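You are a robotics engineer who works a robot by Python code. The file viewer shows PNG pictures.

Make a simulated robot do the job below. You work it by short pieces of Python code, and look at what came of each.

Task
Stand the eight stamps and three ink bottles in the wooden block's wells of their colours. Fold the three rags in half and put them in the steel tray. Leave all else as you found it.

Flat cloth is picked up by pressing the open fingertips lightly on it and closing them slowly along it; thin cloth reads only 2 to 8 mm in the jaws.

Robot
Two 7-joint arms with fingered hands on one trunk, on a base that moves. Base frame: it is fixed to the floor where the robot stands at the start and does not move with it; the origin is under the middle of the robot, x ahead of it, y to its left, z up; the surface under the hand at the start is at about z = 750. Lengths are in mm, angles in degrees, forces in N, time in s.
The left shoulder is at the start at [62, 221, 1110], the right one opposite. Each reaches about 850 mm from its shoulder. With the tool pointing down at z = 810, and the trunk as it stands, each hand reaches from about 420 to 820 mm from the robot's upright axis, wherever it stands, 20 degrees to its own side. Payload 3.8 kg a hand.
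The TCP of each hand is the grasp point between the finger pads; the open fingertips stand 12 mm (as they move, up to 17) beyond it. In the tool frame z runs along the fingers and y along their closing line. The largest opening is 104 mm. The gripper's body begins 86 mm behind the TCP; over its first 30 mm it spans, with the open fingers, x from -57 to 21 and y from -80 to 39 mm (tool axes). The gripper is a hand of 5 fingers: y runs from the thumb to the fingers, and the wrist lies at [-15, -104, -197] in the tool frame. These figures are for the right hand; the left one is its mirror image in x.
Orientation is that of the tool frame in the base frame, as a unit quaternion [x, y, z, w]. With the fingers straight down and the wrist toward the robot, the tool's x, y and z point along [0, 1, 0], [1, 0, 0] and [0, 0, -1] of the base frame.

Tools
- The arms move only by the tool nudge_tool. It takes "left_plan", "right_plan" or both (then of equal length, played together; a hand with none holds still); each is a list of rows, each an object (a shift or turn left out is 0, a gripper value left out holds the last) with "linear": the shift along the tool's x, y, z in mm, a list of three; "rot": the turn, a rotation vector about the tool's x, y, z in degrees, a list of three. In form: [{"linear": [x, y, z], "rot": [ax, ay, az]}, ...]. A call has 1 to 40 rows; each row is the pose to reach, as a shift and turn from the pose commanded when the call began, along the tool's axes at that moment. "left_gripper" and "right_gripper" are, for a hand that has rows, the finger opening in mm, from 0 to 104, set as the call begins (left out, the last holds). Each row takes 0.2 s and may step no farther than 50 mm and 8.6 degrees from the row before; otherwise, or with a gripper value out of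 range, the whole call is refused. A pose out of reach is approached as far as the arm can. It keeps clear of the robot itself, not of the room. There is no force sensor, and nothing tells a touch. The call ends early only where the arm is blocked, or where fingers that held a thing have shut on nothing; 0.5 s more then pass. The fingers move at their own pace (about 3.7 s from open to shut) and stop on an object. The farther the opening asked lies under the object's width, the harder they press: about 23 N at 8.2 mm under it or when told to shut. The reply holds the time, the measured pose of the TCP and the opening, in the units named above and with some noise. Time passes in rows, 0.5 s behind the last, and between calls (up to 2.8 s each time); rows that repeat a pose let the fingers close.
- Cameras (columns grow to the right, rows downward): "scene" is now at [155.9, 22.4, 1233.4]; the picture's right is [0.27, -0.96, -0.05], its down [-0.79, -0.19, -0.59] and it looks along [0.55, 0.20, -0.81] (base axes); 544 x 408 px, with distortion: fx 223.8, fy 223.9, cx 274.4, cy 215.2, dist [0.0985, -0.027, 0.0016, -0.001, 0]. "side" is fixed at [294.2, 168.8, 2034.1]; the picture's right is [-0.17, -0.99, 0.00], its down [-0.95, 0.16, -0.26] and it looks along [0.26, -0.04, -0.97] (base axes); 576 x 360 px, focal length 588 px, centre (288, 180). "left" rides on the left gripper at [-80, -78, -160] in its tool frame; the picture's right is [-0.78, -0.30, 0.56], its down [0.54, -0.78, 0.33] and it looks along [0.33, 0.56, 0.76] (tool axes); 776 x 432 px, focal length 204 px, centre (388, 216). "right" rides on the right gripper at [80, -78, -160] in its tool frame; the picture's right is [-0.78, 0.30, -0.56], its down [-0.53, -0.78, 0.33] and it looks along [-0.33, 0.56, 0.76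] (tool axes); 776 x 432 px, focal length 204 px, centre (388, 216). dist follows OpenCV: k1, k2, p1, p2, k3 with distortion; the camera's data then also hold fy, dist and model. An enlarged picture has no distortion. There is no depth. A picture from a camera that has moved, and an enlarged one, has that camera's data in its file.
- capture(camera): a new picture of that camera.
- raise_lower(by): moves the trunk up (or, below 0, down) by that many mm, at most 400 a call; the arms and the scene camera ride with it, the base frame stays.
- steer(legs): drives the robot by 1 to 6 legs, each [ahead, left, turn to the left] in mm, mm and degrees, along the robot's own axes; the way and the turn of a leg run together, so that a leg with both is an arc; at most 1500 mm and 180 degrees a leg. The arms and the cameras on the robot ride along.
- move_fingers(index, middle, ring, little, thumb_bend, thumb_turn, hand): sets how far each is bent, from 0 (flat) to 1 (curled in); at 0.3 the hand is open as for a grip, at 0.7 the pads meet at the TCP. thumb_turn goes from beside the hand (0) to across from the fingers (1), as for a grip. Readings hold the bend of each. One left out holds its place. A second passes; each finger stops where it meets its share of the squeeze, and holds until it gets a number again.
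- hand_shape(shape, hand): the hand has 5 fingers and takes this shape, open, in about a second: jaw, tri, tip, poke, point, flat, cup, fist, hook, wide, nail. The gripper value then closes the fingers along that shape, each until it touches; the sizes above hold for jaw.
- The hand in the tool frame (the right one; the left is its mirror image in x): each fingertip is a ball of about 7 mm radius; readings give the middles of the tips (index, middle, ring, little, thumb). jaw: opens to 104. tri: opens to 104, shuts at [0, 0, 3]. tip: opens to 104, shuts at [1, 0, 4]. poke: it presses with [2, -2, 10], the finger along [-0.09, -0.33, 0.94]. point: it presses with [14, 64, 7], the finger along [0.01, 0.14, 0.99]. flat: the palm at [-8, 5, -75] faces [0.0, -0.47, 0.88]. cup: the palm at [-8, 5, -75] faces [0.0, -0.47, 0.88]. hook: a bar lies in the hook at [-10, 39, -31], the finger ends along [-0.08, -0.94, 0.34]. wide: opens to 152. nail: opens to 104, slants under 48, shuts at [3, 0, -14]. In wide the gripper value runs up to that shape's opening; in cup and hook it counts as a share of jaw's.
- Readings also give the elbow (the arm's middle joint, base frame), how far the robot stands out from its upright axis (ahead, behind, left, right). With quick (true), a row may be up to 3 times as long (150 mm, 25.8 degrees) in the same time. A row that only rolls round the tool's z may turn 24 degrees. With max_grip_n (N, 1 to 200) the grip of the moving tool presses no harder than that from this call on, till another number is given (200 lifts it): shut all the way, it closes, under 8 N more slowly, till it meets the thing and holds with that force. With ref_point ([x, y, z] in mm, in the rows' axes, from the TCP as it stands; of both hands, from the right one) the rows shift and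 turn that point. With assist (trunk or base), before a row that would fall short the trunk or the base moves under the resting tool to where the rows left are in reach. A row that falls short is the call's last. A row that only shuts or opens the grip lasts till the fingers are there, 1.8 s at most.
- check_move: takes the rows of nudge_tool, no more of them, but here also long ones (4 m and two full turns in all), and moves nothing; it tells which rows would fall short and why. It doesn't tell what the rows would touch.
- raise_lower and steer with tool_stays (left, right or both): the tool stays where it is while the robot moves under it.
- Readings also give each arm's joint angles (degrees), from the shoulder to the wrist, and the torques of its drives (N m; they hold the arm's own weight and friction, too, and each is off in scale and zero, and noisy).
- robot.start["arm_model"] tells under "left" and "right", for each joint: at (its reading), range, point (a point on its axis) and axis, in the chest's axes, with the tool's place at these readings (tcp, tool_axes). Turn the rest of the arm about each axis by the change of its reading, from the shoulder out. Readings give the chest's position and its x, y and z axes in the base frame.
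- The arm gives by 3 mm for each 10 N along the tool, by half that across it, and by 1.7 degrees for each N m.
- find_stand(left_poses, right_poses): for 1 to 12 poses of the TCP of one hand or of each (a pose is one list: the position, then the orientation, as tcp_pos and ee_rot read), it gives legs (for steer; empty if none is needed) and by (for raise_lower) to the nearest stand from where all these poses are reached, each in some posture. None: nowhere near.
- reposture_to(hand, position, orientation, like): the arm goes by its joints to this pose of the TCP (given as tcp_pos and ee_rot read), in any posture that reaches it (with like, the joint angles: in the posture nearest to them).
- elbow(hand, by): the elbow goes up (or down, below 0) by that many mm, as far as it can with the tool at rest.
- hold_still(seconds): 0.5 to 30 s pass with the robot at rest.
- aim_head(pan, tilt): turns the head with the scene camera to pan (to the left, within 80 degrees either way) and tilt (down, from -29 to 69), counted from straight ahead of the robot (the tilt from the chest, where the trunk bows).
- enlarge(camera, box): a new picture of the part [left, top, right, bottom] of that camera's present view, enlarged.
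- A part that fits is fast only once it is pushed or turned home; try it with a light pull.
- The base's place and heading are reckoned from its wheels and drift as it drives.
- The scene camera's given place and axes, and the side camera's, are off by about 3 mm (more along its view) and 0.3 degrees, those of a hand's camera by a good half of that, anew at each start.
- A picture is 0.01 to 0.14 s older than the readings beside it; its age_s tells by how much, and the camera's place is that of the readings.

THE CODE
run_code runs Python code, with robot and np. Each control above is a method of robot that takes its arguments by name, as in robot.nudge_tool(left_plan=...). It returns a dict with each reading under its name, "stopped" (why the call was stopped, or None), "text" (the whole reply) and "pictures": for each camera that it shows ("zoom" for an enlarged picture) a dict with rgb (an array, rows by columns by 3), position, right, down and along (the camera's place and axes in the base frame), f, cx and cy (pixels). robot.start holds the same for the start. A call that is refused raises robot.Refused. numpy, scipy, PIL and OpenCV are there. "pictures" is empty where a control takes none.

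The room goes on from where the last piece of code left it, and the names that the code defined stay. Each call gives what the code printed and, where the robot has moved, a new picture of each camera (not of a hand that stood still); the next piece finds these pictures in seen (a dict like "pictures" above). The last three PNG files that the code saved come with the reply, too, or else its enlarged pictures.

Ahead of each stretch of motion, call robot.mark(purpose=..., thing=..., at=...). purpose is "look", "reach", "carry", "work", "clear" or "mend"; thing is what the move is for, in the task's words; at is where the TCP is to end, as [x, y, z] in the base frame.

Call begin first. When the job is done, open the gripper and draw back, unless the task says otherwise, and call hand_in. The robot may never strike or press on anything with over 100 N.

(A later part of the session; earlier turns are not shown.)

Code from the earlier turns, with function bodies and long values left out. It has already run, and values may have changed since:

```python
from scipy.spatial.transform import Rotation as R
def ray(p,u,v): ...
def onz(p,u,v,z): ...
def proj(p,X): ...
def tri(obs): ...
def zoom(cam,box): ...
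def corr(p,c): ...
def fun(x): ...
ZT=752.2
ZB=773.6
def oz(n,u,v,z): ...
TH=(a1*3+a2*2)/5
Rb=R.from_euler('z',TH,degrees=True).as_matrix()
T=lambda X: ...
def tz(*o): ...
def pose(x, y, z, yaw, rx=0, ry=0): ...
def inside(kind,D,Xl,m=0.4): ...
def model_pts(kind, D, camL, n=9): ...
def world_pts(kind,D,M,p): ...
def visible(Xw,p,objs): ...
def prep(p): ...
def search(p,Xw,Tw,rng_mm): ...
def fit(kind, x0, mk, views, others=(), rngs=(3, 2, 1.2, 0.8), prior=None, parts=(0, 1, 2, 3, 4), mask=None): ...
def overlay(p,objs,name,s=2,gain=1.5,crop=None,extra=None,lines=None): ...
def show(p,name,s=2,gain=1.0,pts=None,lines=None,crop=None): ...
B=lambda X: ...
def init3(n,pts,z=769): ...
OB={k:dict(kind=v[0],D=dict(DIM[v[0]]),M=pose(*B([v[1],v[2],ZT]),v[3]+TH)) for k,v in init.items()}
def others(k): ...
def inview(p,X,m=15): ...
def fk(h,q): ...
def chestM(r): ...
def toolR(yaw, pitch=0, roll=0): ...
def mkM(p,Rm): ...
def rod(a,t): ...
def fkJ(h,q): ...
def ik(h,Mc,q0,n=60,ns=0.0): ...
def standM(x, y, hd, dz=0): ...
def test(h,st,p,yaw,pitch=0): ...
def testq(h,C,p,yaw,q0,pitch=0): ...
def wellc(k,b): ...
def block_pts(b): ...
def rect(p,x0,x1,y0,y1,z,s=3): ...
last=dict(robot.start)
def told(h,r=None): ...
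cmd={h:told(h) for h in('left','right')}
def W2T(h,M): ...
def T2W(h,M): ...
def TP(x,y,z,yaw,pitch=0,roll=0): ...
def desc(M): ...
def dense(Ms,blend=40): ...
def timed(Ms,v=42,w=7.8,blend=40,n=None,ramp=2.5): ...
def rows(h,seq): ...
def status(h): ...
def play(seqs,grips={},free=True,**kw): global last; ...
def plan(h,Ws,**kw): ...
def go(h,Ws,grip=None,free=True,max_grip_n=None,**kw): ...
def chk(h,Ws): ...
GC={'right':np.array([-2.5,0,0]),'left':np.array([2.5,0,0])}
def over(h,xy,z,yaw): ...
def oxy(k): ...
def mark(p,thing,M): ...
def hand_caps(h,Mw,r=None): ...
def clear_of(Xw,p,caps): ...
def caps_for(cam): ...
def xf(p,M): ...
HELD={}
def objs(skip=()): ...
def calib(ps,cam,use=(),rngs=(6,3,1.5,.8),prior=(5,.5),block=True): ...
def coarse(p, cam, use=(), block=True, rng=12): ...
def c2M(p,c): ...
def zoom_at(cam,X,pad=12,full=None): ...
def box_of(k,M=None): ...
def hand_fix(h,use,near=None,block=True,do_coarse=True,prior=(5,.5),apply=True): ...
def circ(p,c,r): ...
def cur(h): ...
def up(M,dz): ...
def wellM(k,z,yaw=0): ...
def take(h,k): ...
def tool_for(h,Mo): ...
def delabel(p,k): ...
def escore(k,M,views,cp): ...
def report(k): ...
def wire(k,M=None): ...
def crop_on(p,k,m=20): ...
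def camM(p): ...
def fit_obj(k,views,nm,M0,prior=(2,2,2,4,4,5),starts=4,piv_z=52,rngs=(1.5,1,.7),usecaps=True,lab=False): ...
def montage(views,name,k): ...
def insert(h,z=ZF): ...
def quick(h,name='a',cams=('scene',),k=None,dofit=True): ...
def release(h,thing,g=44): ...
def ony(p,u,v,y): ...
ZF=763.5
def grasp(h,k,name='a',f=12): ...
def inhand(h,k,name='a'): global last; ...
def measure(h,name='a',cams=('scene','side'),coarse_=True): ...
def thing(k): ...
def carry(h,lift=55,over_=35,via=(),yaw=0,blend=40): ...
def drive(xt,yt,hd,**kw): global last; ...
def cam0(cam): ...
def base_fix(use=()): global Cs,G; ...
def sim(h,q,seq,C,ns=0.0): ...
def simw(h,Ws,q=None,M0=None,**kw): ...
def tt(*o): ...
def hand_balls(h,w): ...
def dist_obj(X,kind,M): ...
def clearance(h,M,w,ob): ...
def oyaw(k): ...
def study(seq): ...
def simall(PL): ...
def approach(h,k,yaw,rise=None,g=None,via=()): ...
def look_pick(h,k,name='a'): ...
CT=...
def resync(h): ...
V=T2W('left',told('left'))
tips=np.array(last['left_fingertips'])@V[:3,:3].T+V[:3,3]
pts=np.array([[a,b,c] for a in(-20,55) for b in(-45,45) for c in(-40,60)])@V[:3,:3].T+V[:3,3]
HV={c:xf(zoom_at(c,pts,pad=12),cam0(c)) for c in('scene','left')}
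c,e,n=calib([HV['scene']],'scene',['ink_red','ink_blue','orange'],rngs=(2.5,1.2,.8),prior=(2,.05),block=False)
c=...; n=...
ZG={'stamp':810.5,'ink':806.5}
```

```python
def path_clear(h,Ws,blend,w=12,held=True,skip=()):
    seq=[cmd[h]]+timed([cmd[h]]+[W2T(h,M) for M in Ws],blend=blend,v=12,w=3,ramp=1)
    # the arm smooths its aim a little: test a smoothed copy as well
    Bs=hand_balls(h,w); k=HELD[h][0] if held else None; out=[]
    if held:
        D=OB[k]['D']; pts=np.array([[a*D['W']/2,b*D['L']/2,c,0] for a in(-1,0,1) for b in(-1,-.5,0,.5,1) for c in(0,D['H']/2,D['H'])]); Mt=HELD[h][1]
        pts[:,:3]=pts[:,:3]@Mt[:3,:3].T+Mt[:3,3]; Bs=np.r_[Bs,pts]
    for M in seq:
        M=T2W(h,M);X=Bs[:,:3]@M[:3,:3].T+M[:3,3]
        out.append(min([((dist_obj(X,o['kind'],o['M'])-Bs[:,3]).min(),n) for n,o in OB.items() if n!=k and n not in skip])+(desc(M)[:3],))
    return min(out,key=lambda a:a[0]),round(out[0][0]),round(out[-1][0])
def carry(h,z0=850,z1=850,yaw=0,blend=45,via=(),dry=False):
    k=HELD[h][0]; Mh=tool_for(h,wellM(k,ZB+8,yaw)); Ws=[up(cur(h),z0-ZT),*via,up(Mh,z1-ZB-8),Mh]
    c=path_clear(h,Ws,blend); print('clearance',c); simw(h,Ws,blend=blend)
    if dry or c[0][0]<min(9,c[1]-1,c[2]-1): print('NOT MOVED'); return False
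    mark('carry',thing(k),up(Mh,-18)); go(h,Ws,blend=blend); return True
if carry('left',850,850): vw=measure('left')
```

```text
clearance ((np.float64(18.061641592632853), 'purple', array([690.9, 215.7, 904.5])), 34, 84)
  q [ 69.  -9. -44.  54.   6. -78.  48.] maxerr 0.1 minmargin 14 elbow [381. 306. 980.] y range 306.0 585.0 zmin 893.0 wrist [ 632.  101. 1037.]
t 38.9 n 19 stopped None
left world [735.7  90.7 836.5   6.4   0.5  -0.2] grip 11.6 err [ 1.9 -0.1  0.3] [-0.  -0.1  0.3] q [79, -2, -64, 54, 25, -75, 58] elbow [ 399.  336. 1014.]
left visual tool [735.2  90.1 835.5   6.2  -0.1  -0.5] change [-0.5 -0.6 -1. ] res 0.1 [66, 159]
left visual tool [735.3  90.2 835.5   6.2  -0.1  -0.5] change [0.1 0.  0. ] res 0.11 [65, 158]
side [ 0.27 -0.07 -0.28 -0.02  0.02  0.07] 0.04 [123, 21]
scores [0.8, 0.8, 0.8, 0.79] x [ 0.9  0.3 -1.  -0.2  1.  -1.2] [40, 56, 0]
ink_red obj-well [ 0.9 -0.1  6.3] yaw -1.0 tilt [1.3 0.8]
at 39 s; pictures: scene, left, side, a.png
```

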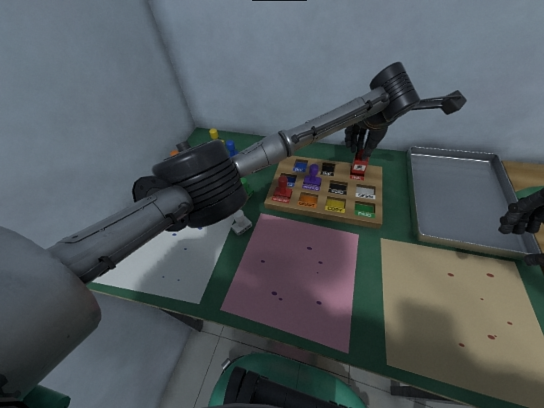

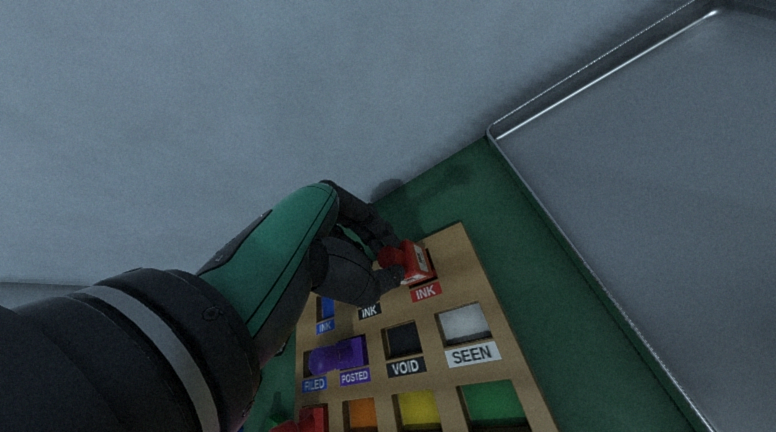

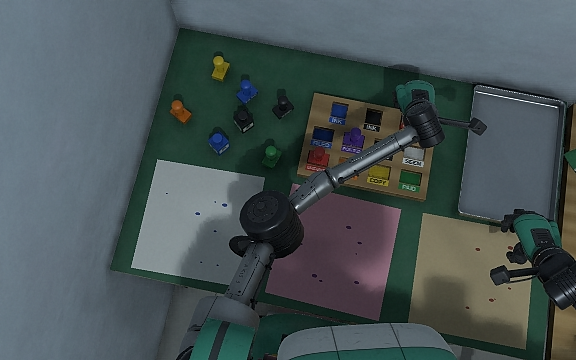

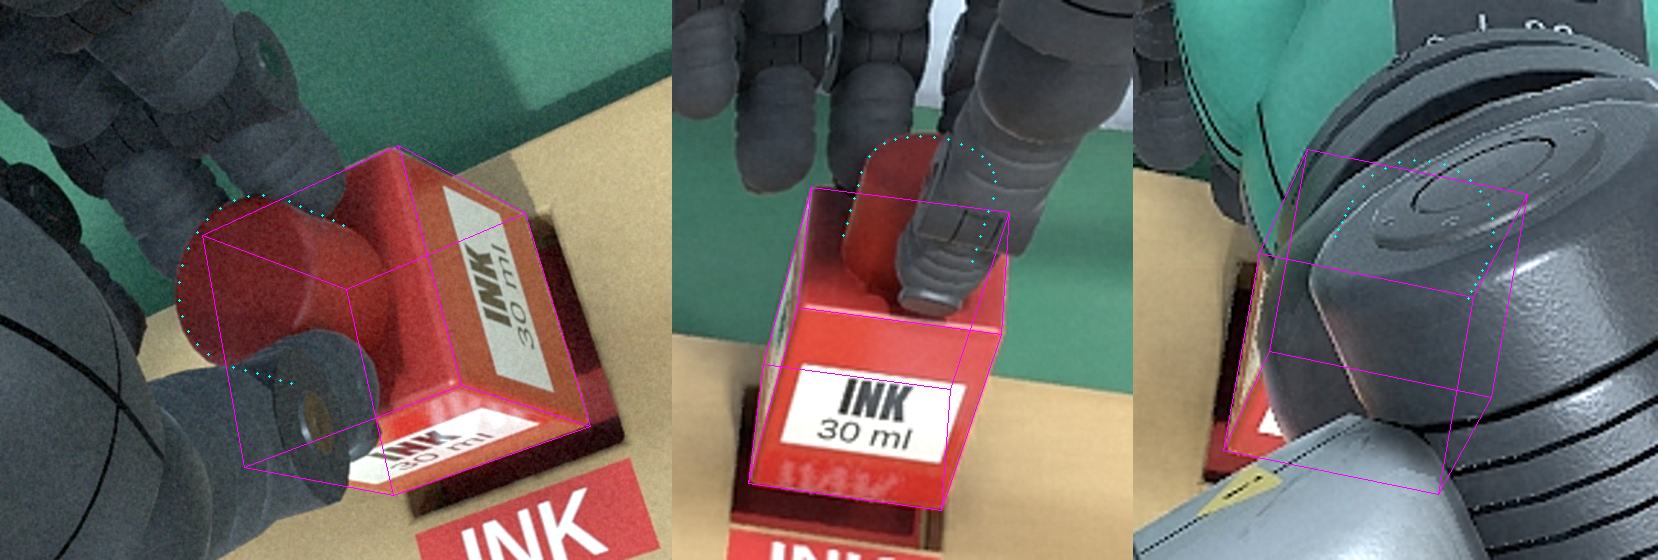

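```python
def insert(h,z=None):
    z=ZF if z is None else z
    k=HELD[h][0]; yw=90*round(oyaw(k)/90)
    E=cmd[h]@np.linalg.inv(told(h)); Em=mkM(cmd[h][:3,3]-told(h)[:3,3],np.eye(3))
    z0=OB[k]['M'][2,3]
    seq=[Em@W2T(h,tool_for(h,wellM(k,zz_,yw))) for zz_ in (min(z0,ZB+5),ZB+2.5,ZB-3,z+2,z)]
    play({h:seq}); OB[k]['M']=T2W(h,told(h))@HELD[h][1]
insert('left')
vw=quick('left')
```

```text
t 40.3 n 5 stopped None
left world [732.6  89.2 819.6   7.2   1.2   0.4] grip 11.6 err [ 1.4 -0.2  0.8] [ 0.1 -0.1  0. ] q [79, -1, -70, 54, 26, -74, 63] elbow [ 399.  338. 1013.]
left visual tool [731.9  89.2 819.5   7.2   1.4   0.5] change [-0.8 -0.  -0.1] res 0.11 [62, 149]
scores [0.74, 0.74, 0.72, 0.72] x [-1.   0.1  2.3  1.2 -0.3  0.3] [43, 50]
ink_red obj-well [-2.2  0.8 -7.3] yaw 0.2 tilt [-0.  -1.5]
at 40 s; pictures: scene, left, side, a.png
```

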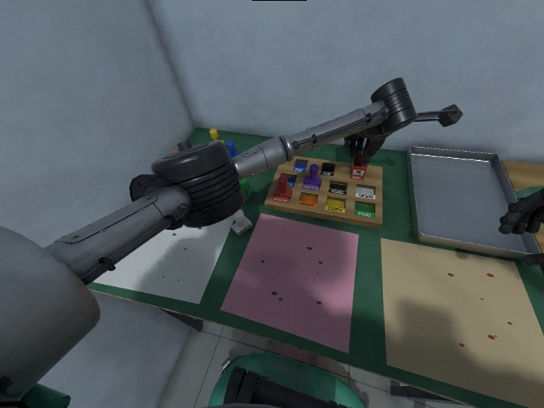

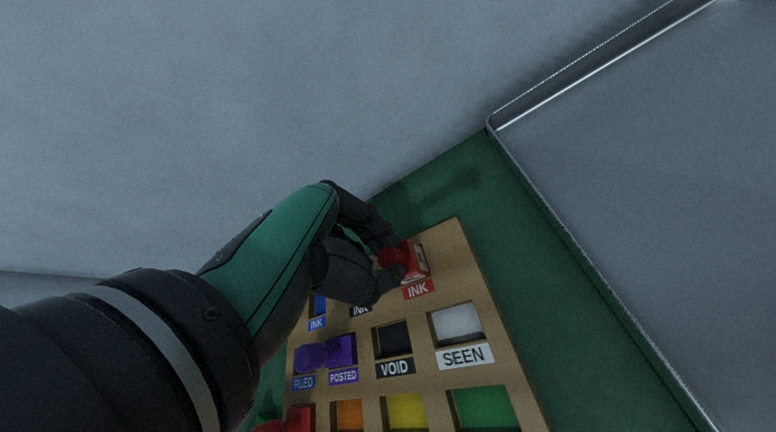

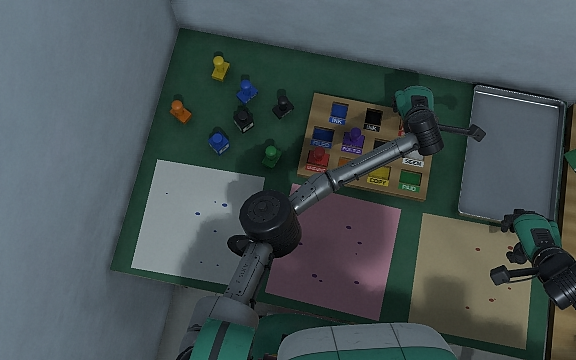

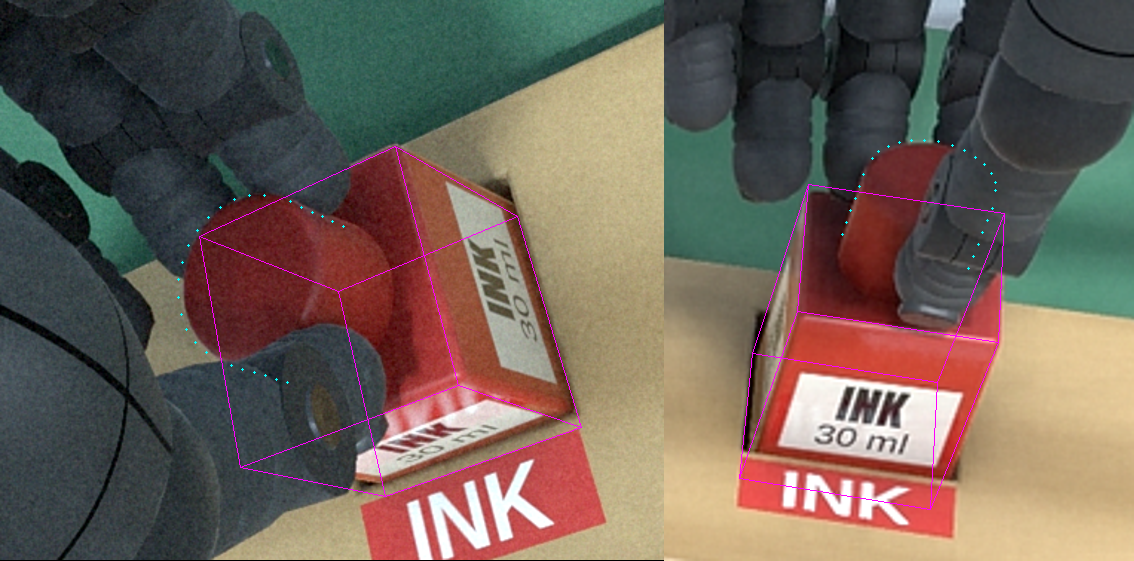

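```python
_vis=visible
def visible(Xw,p,objs_):
    Xt=Xw@Rb; hid=(Xt[:,0]>566)&(Xt[:,0]<761)&(Xt[:,1]>31)&(Xt[:,1]<317)&(Xt[:,2]<ZB+1.0)&(abs(Xt[:,2]-ZB)>1e-6)
    return _vis(Xw,p,objs_)&~hid
OB['ink_red']['M']=wellM('ink_red',ZF);HELD['left'][1]=np.linalg.inv(T2W('left',told('left')))@OB['ink_red']['M']
vw=quick('left')
for k,yaws in(('orange',(5,12,25,40)),('ink_blue',(-10,10,30,50)),('ink_black',(10,30,50)),('yellow',(42,))):
    for yaw in yaws:
        M=over('left',oxy(k),ZG[OB[k]['kind']],yaw);print(k,yaw,end='');simw('left',[up(cur('left'),50),up(M,58),M])
```

```text
left visual tool [731.7  89.1 819.8   7.1   1.5   0.5] change [-0.1 -0.1  0.3] res 0.1 [57, 143]
scores [0.81, 0.77, 0.77, 0.71] x [-2.2  0.6  2.9  0.4  0.4  0.3] [24, 35]
ink_red obj-well [-2.8 -0.1 -7. ] yaw 0.3 tilt [ 0.4 -0.2]
orange 5  q [ 58.  71. -52.  84.  66. -49.  19.] maxerr 0.1 minmargin 22 elbow [ 227.  641. 1044.] y range 337.0 643.0 zmin 1008.0 wrist [ 554.  618. 1012.]
orange 12  q [ 58.  71. -52.  85.  59. -52.  30.] maxerr 0.1 minmargin 22 elbow [ 228.  640. 1043.] y range 337.0 642.0 zmin 1008.0 wrist [ 554.  605. 1012.]
orange 25  q [ 59.  69. -53.  87.  49. -59.  48.] maxerr 0.1 minmargin 22 elbow [ 236.  636. 1037.] y range 337.0 638.0 zmin 1008.0 wrist [ 560.  582. 1012.]
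orange 40  q [ 60.  65. -53.  87.  41. -70.  64.] maxerr 0.1 minmargin 22 elbow [ 251.  626. 1028.] y range 337.0 629.0 zmin 1007.0 wrist [ 573.  557. 1012.]
ink_blue -10  q [ 54.  79. -55. 106.  65. -46.  22.] maxerr 0.1 minmargin 22 elbow [ 198.  654. 1062.] y range 337.0 656.0 zmin 1004.0 wrist [ 502.  540. 1008.]
ink_blue 10  q [ 54.  76. -55. 110.  47. -57.  52.] maxerr 0.1 minmargin 22 elbow [ 207.  650. 1052.] y range 337.0 651.0 zmin 1003.0 wrist [ 498.  503. 1008.]
ink_blue 30  q [ 55.  70. -54. 110.  38. -74.  73.] maxerr 0.1 minmargin 22 elbow [ 227.  638. 1033.] y range 337.0 640.0 zmin 1001.0 wrist [ 508.  467. 1008.]
ink_blue 50  q [ 56.  62. -54. 106.  33. -90.  88.] maxerr 0.1 minmargin 16 elbow [ 254.  619. 1012.] y range 337.0 620.0 zmin 1000.0 wrist [ 529.  437. 1008.]
ink_black 10  q [ 61.  60. -56.  97.  44. -64.  49.] maxerr 0.1 minmargin 22 elbow [ 269.  611. 1014.] y range 337.0 613.0 zmin 1006.0 wrist [ 562.  460. 1008.]
ink_black 30  q [ 62.  54. -57.  96.  34. -78.  69.] maxerr 0.1 minmargin 22 elbow [ 289.  594. 1004.] y range 337.0 595.0 zmin 1004.0 wrist [ 571.  425. 1008.]
ink_black 50  q [ 64.  47. -57.  91.  28. -92.  84.] maxerr 0.1 minmargin 17 elbow [313. 568. 993.] y range 337.0 570.0 zmin 993.0 wrist [ 592.  394. 1008.]
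yellow 42  q [ 78.  33. -57.  47.  32. -68.  57.] maxerr 0.1 minmargin 22 elbow [ 371.  511. 1023.] y range 337.0 520.0 zmin 1016.0 wrist [ 699.  489. 1012.]
at 40 s; pictures: a.png
```

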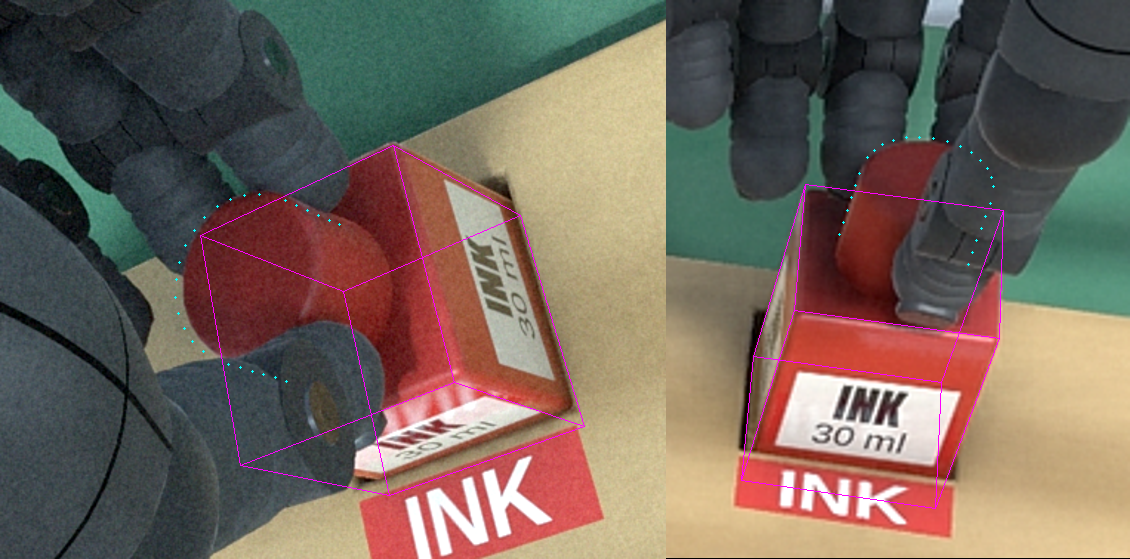

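```python
def done(h,g=38):
    k=HELD[h][0]; yw=90*round(oyaw(k)/90); release(h,thing(k),g); OB[k]['M']=wellM(k,ZF,yw); return k
def approach(h,k,yaw,rise=None,g=None,via=(),zt=868,blend=30):
    z=ZG[OB[k]['kind']]; M=over(h,oxy(k),z,yaw)
    Ws=([up(cur(h),rise)] if rise else [])+list(via)+[up(M,zt-z),up(M,842-z)]
    c=path_clear(h,Ws,blend,w=last[h+'_grip_width'],held=False); print('clearance',c); simw(h,Ws+[M],blend=blend)
    if c[0][0]<min(8,c[1]-2,c[2]-2): print('NOT MOVED'); return False
    mark('reach',thing(k),M); go(h,Ws,grip=g,blend=blend); return True
kp=done('left',40)
if approach('left','ink_black',40,rise=55): ps=look_pick('left','ink_black')
vw=quick(None,name='b',cams=('scene','side'),k=kp)
```

```text
t 41.9 n 1 stopped None
left world [731.9  89.1 819.4   7.1   1.5   0.5] grip 37.7 err [ 1.5 -0.3  0.4] [ 0.1 -0.1  0. ] q [79, -1, -70, 54, 26, -74, 63] elbow [ 400.  337. 1013.]
clearance ((np.float64(5.6879231404387145), 'ink_red', array([730.4,  88.8, 819. ])), 6, 24)
  q [ 63.  51. -57.  94.  31. -85.  77.] maxerr 0.1 minmargin 22 elbow [301. 582. 998.] y range 337.0 584.0 zmin 998.0 wrist [ 580.  408. 1008.]
t 44.9 n 13 stopped None
left world [664.4 460.2 842.5  40.1   0.1  -0.1] grip 38.1 err [0.6 0.1 0.5] [-0.1 -0.   0.1] q [66, 52, -56, 96, 33, -89, 75] elbow [ 301.  586. 1009.]
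left visual tool [666.8 461.2 841.5  40.1  -0.3   0.3] change [ 2.4  1.  -1. ] res 0.16 [212, 318]
scores [0.83, 0.82, 0.82, 0.78] x [-0.5 -0.   0.5  1.3  1.8 -0.4] [63, 67]
ink_red obj-well [-2.4  0.3 -9.5] yaw -0.4 tilt [ 2.1 -0.6]
at 45 s; pictures: scene, left, side, a.png, b.png
```

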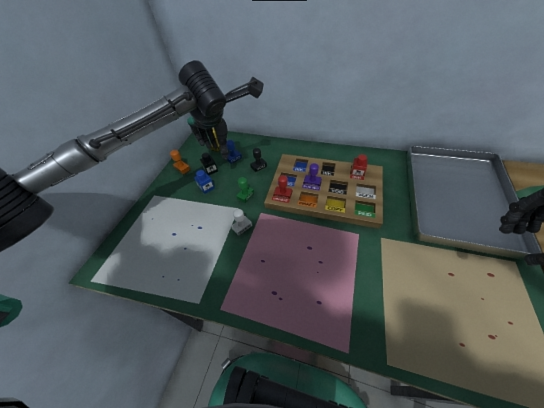

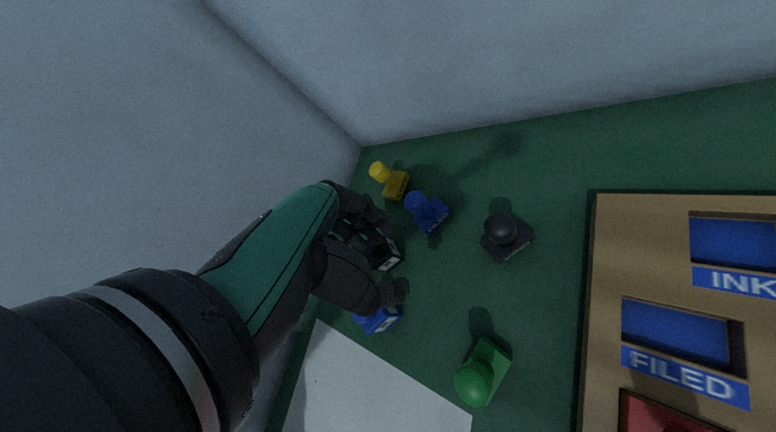

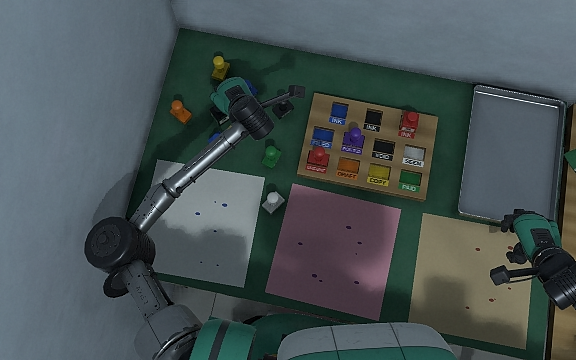

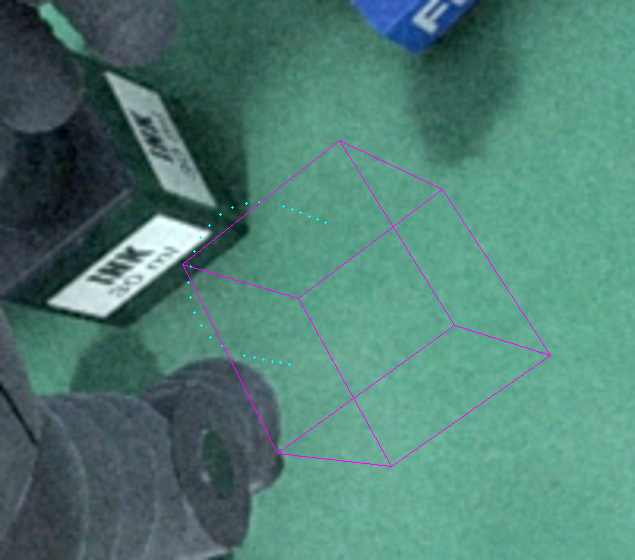

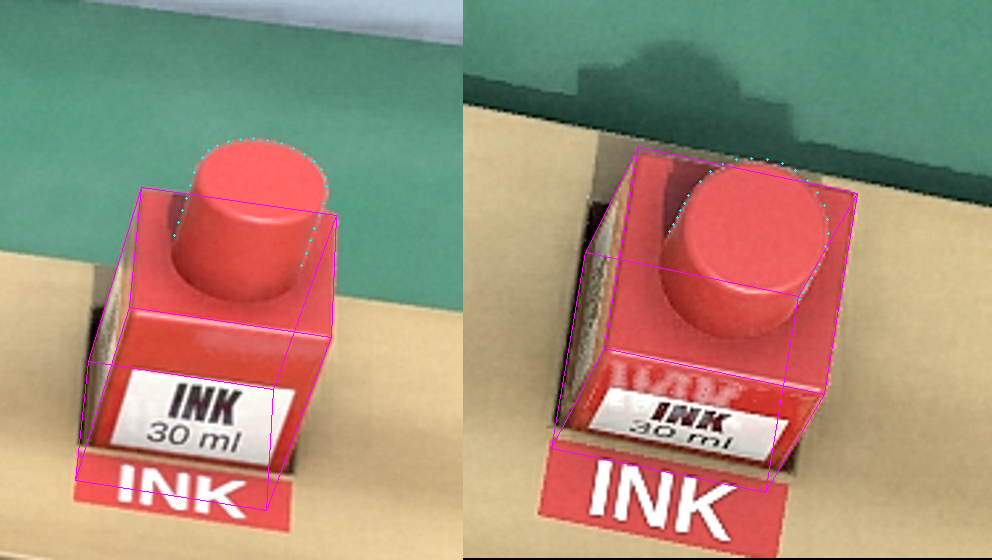

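```python
OB['ink_red']['M']=wellM('ink_red',ZF)
area=np.array([B([x,y,z]) for x in(540,810) for y in(340,650) for z in(752,822)])
NV={c:xf(zoom_at(c,area,pad=2),cam0(c)) for c in('scene','side','left')}
for c,n in zip(NV,'abc'): overlay(NV[c],objs(),n+'.png',2,2)
```

```text
at 45 s; pictures: a.png, b.png, c.png
```

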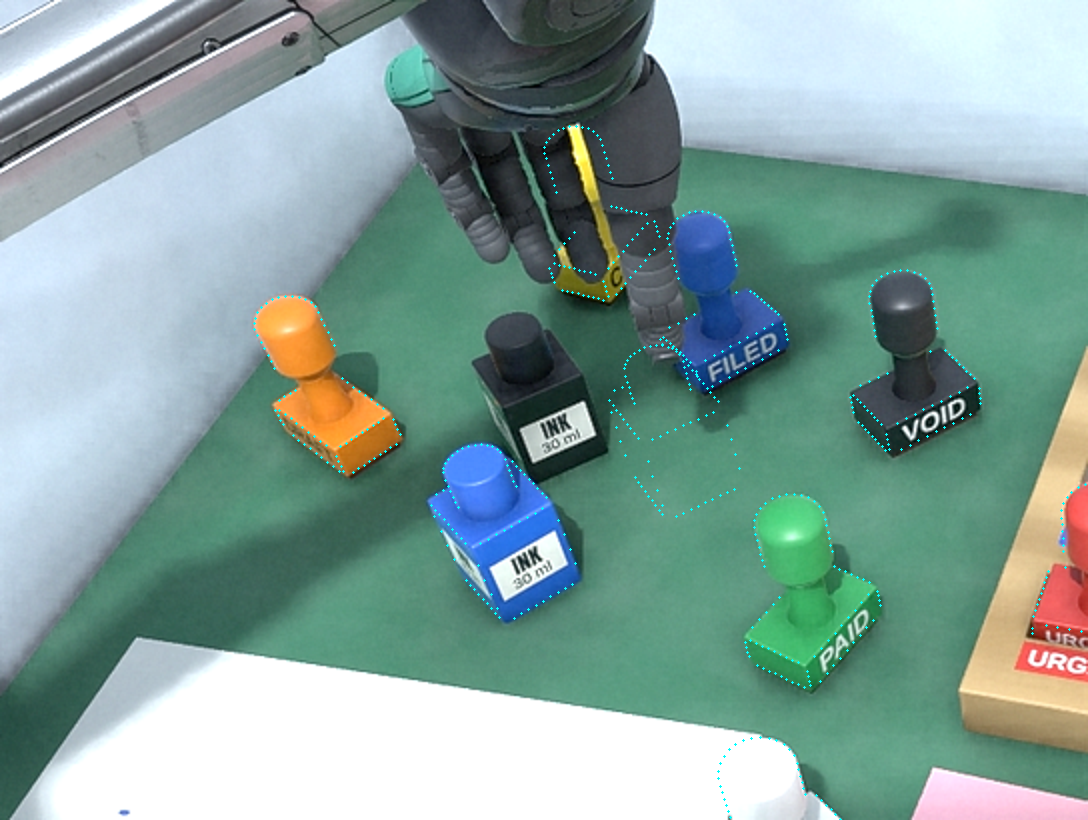

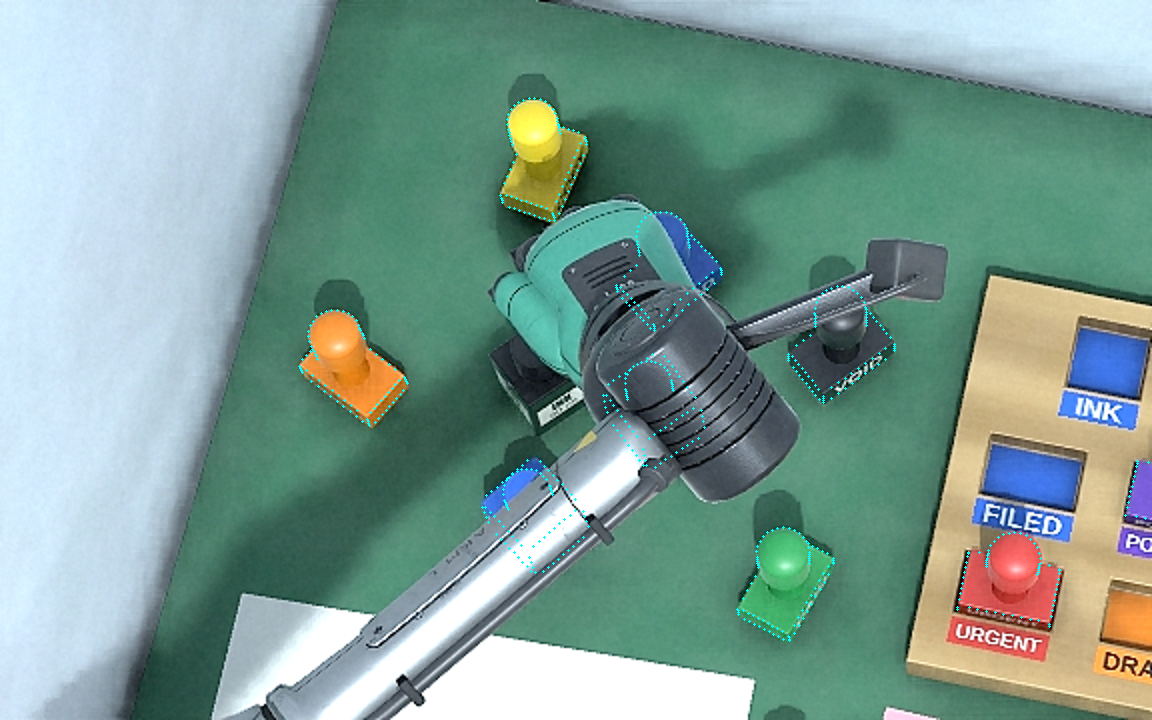

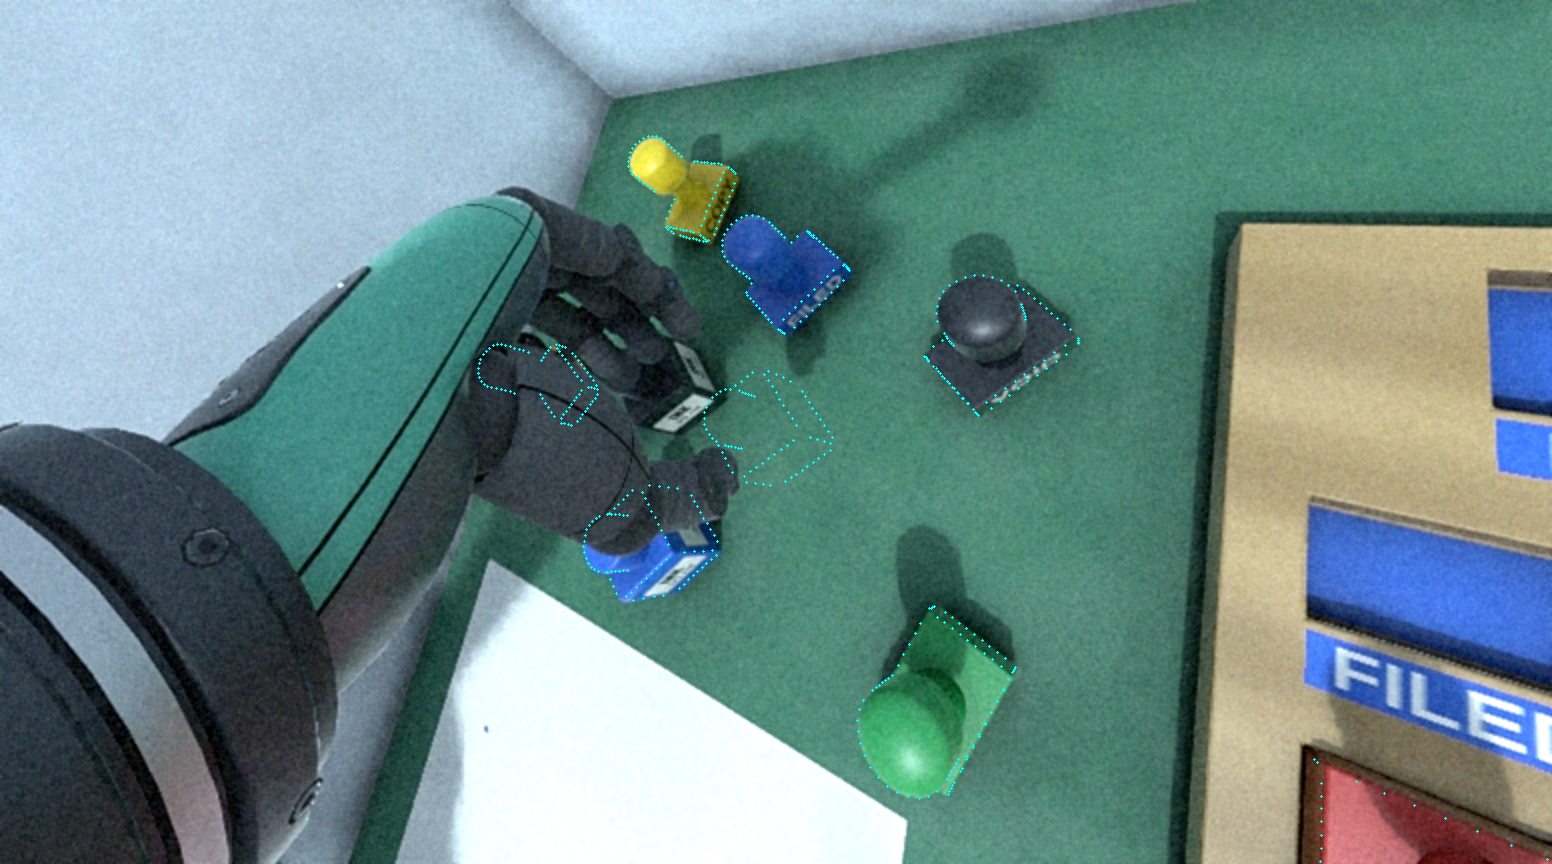

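```python
W=np.array([T(onz(NV['scene'],u/2,v/2,ZT+40.5)) for u,v in[(472,361),(509,401),(585,376)]]);d=W[2]-W[1];c=(W[0]+W[2])/2;yw=np.degrees(np.arctan2(d[1],d[0]));print(c,yw)
OB['ink_black']['M']=pose(*B([c[0],c[1],ZT]),yw+TH)
vs=[]
for cam in('scene','side','left'):
    p=NV[cam];cc,e,n=calib([p],cam,['ink_blue','orange','blue','yellow','black'],rngs=(2.5,1.2,.8),prior=(2,.1),block=False);vs.append(corr(xf(zoom_at(cam,box_of('ink_black'),pad=15),cam0(cam)),cc))
OB['ink_black']['M']=fit_obj('ink_black',vs,['scene','side','left'],OB['ink_black']['M'],prior=(3,3,.02,.02,.02,6),piv_z=0)
print(oxy('ink_black'),oyaw('ink_black'));montage(vs,'a','ink_black')
rest={n:(o['kind'],o['M']) for n,o in OB.items() if n!='ink_black'}
for yaw in(10,25,40,55):
    M=over('left',oxy('ink_black'),ZG['ink'],yaw);print(yaw,clearance('left',M,40,rest),end='');simw('left',[up(M,36),M])
```

```text
[667.93 522.64 792.7 ] -50.47075499673007
scores [0.58, 0.58, 0.51, 0.46] x [ 0.2  0.9  0.  -0.   0.   7.3] [84, 8, 24]
[667.79 523.53] -43.14509264310407
10 (np.float64(15.104565880113139), 'ink_blue')  q [ 60.  64. -54.  92.  50. -58.  40.] maxerr 0.1 minmargin 27 elbow [ 253.  624. 1024.] y range 588.0 625.0 zmin 1010.0 wrist [ 566.  522. 1009.]
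25 (np.float64(17.773188643403078), 'ink_blue')  q [ 61.  61. -54.  93.  41. -68.  58.] maxerr 0.2 minmargin 28 elbow [ 265.  615. 1017.] y range 589.0 616.0 zmin 1010.0 wrist [ 572.  495. 1009.]
40 (np.float64(19.03987546954773), 'orange')  q [ 62.  56. -55.  91.  34. -78.  72.] maxerr 0.1 minmargin 27 elbow [ 282.  602. 1009.] y range 587.0 602.0 zmin 1009.0 wrist [ 584.  470. 1009.]
55 (np.float64(15.732697967123492), 'orange')  q [ 64.  51. -55.  87.  30. -89.  83.] maxerr 0.1 minmargin 24 elbow [ 302.  583. 1001.] y range 583.0 586.0 zmin 1001.0 wrist [ 602.  449. 1009.]
at 45 s; pictures: a.png
```

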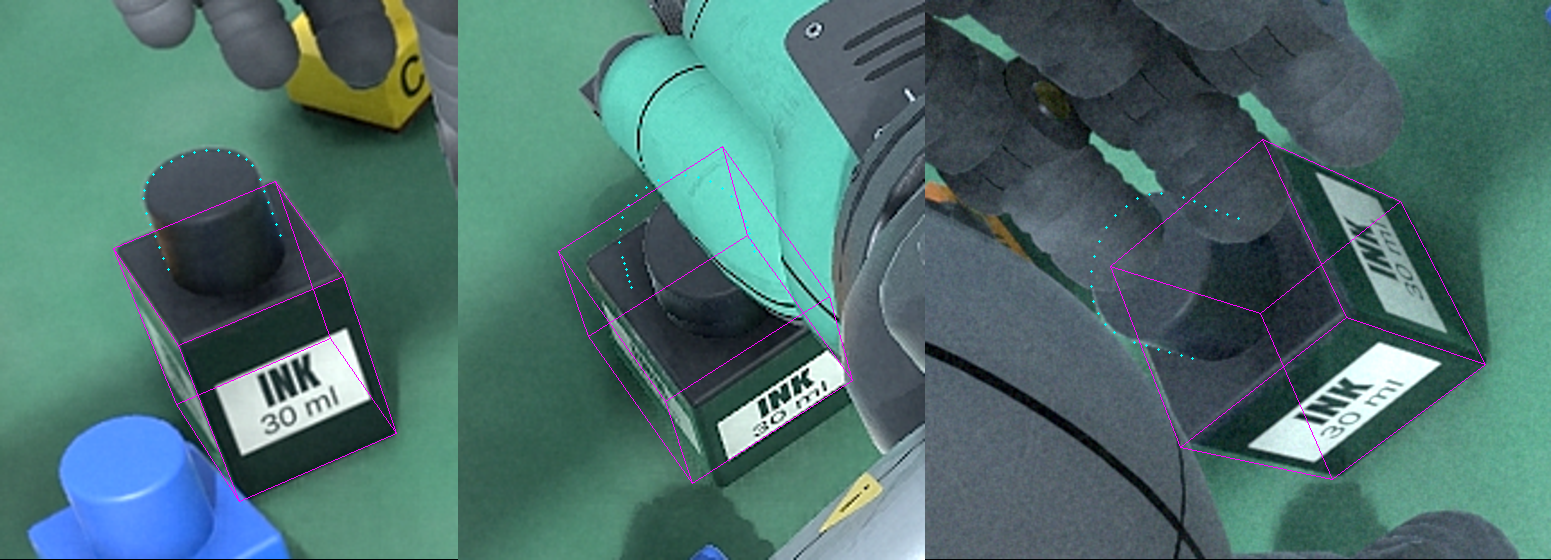

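```python
cc,e,n=calib([NV['side']],'side',['orange','yellow','green'],rngs=(1.5,.8),prior=(1,.05),block=False);print(cc,e,n)
vs[1]=corr(xf(zoom_at('side',box_of('ink_black'),pad=15),cam0('side')),cc)
OB['ink_black']['M']=fit_obj('ink_black',vs,['scene','side','left'],OB['ink_black']['M'],prior=(3,3,.02,.02,.02,6),piv_z=0,starts=6)
print(oxy('ink_black'),oyaw('ink_black'));montage(vs,'a','ink_black')
```

```text
[-0.05  0.03  0.24 -0.   -0.01  0.  ] 0.07 [201]
scores [0.59, 0.58, 0.58, 0.58, 0.57, 0.47] x [ 0.  -0.   0.  -0.   0.   0.1] [84, 9, 24]
[667.8  523.52] -43.07711301418248
at 45 s; pictures: a.png
```

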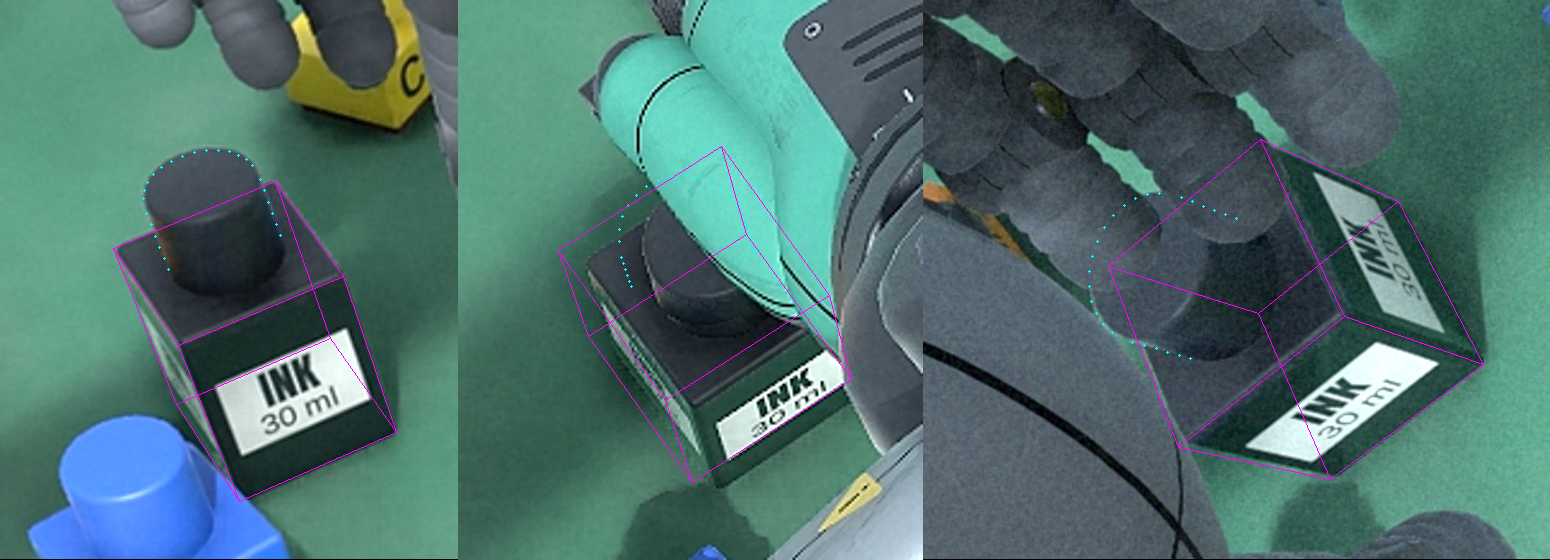

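```python
mark('reach','black ink bottle',over('left',oxy('ink_black'),ZG['ink'],25))
last=robot.elbow(hand='left',by=-100);print(last['clock'],last['stopped'],status('left'))
ps,V=hand_fix('left',['blue','black','yellow','green'])
NV={c:xf(zoom_at(c,area,pad=2),cam0(c)) for c in('scene','side')}
for c,n in zip(NV,'abc'): overlay(NV[c],objs(),n+'.png',2,2)
```

```text
46.6 None left world [666.3 462.1 840.9  40.1  -0.5   0.4] grip 38.1 err [ 0.1  1.1 -0.5] [0.1 0.2 0. ] q [45, 30, -19, 96, 7, -97, 52] elbow [294. 509. 911.]
left visual tool [666.9 462.1 842.5  40.2  -0.3   0.5] change [0.5 0.  1.6] res 0.18 [366, 385]
at 47 s; pictures: scene, side, a.png, b.png
```

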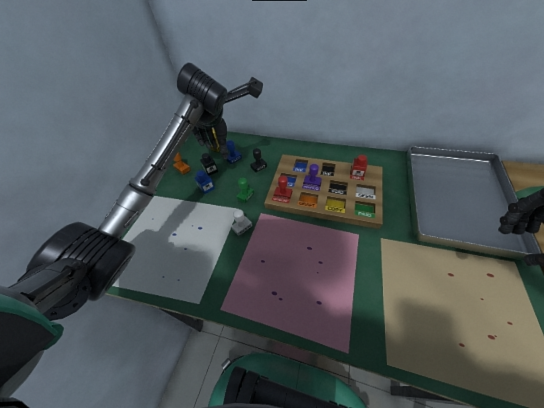

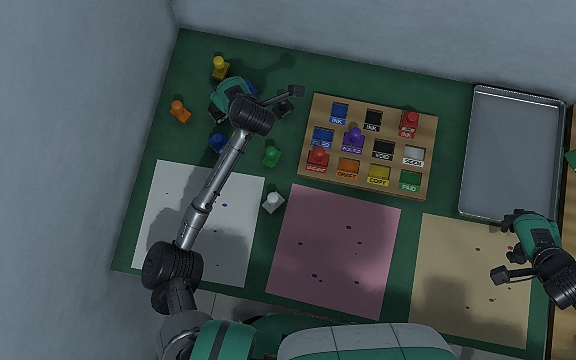

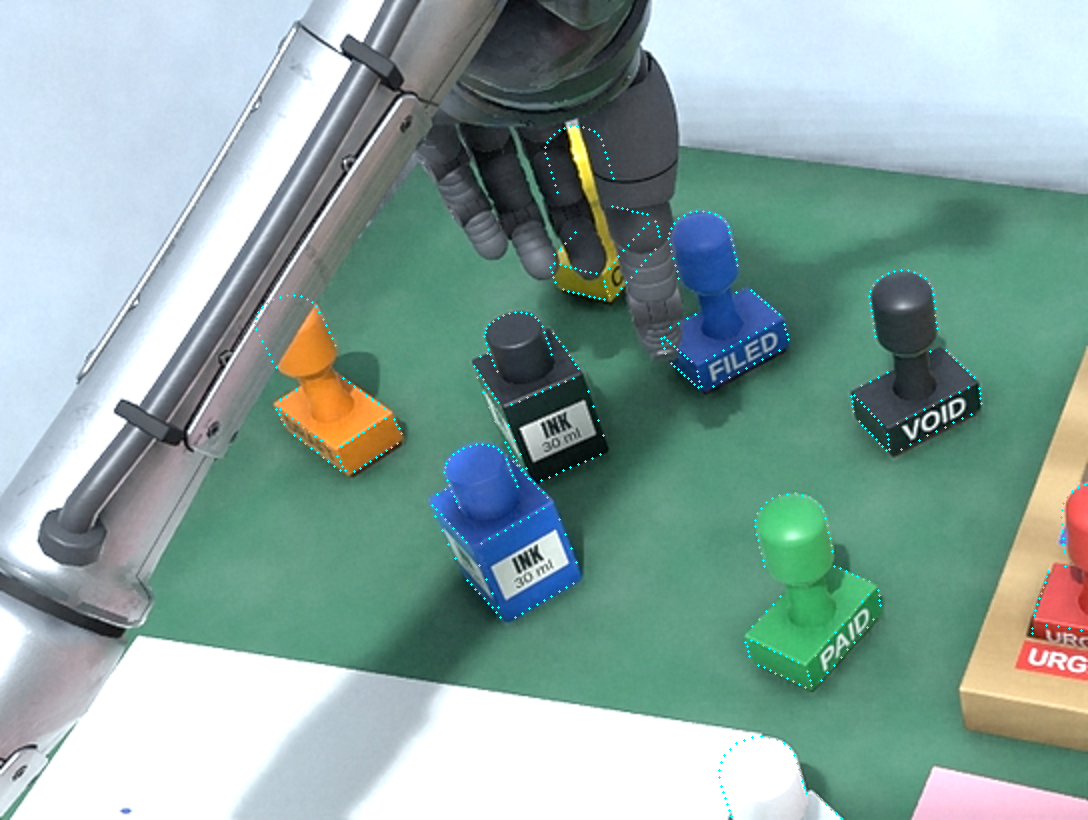

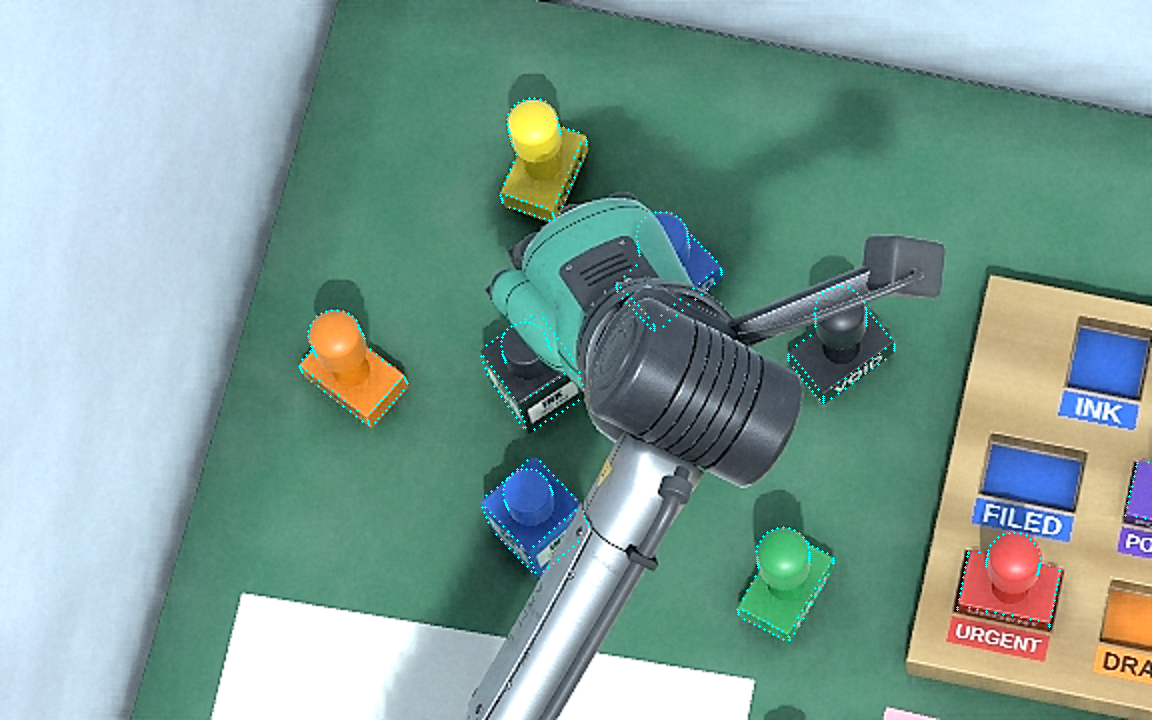

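```python
resync('left')
M=over('left',oxy('ink_black'),842,18);print(path_clear('left',[M],30,w=40,held=False))
go('left',[M]);ps=look_pick('left','ink_black')
```

```text
((np.float64(22.175123432772022), 'ink_black', array([669. , 502. , 842.2])), 27, 25)
t 48.2 n 6 stopped None
left world [670.  519.9 842.6  18.1  -0.1  -0. ] grip 38.1 err [-0.  -0.2  0.6] [0.  0.1 0.1] q [40, 40, -11, 94, 27, -82, 28] elbow [263. 554. 924.]
left visual tool [669.4 519.3 841.9  18.1   0.2  -0.3] change [-0.6 -0.6 -0.7] res 0.14 [312, 334]
at 48 s; pictures: scene, left, side, a.png
```

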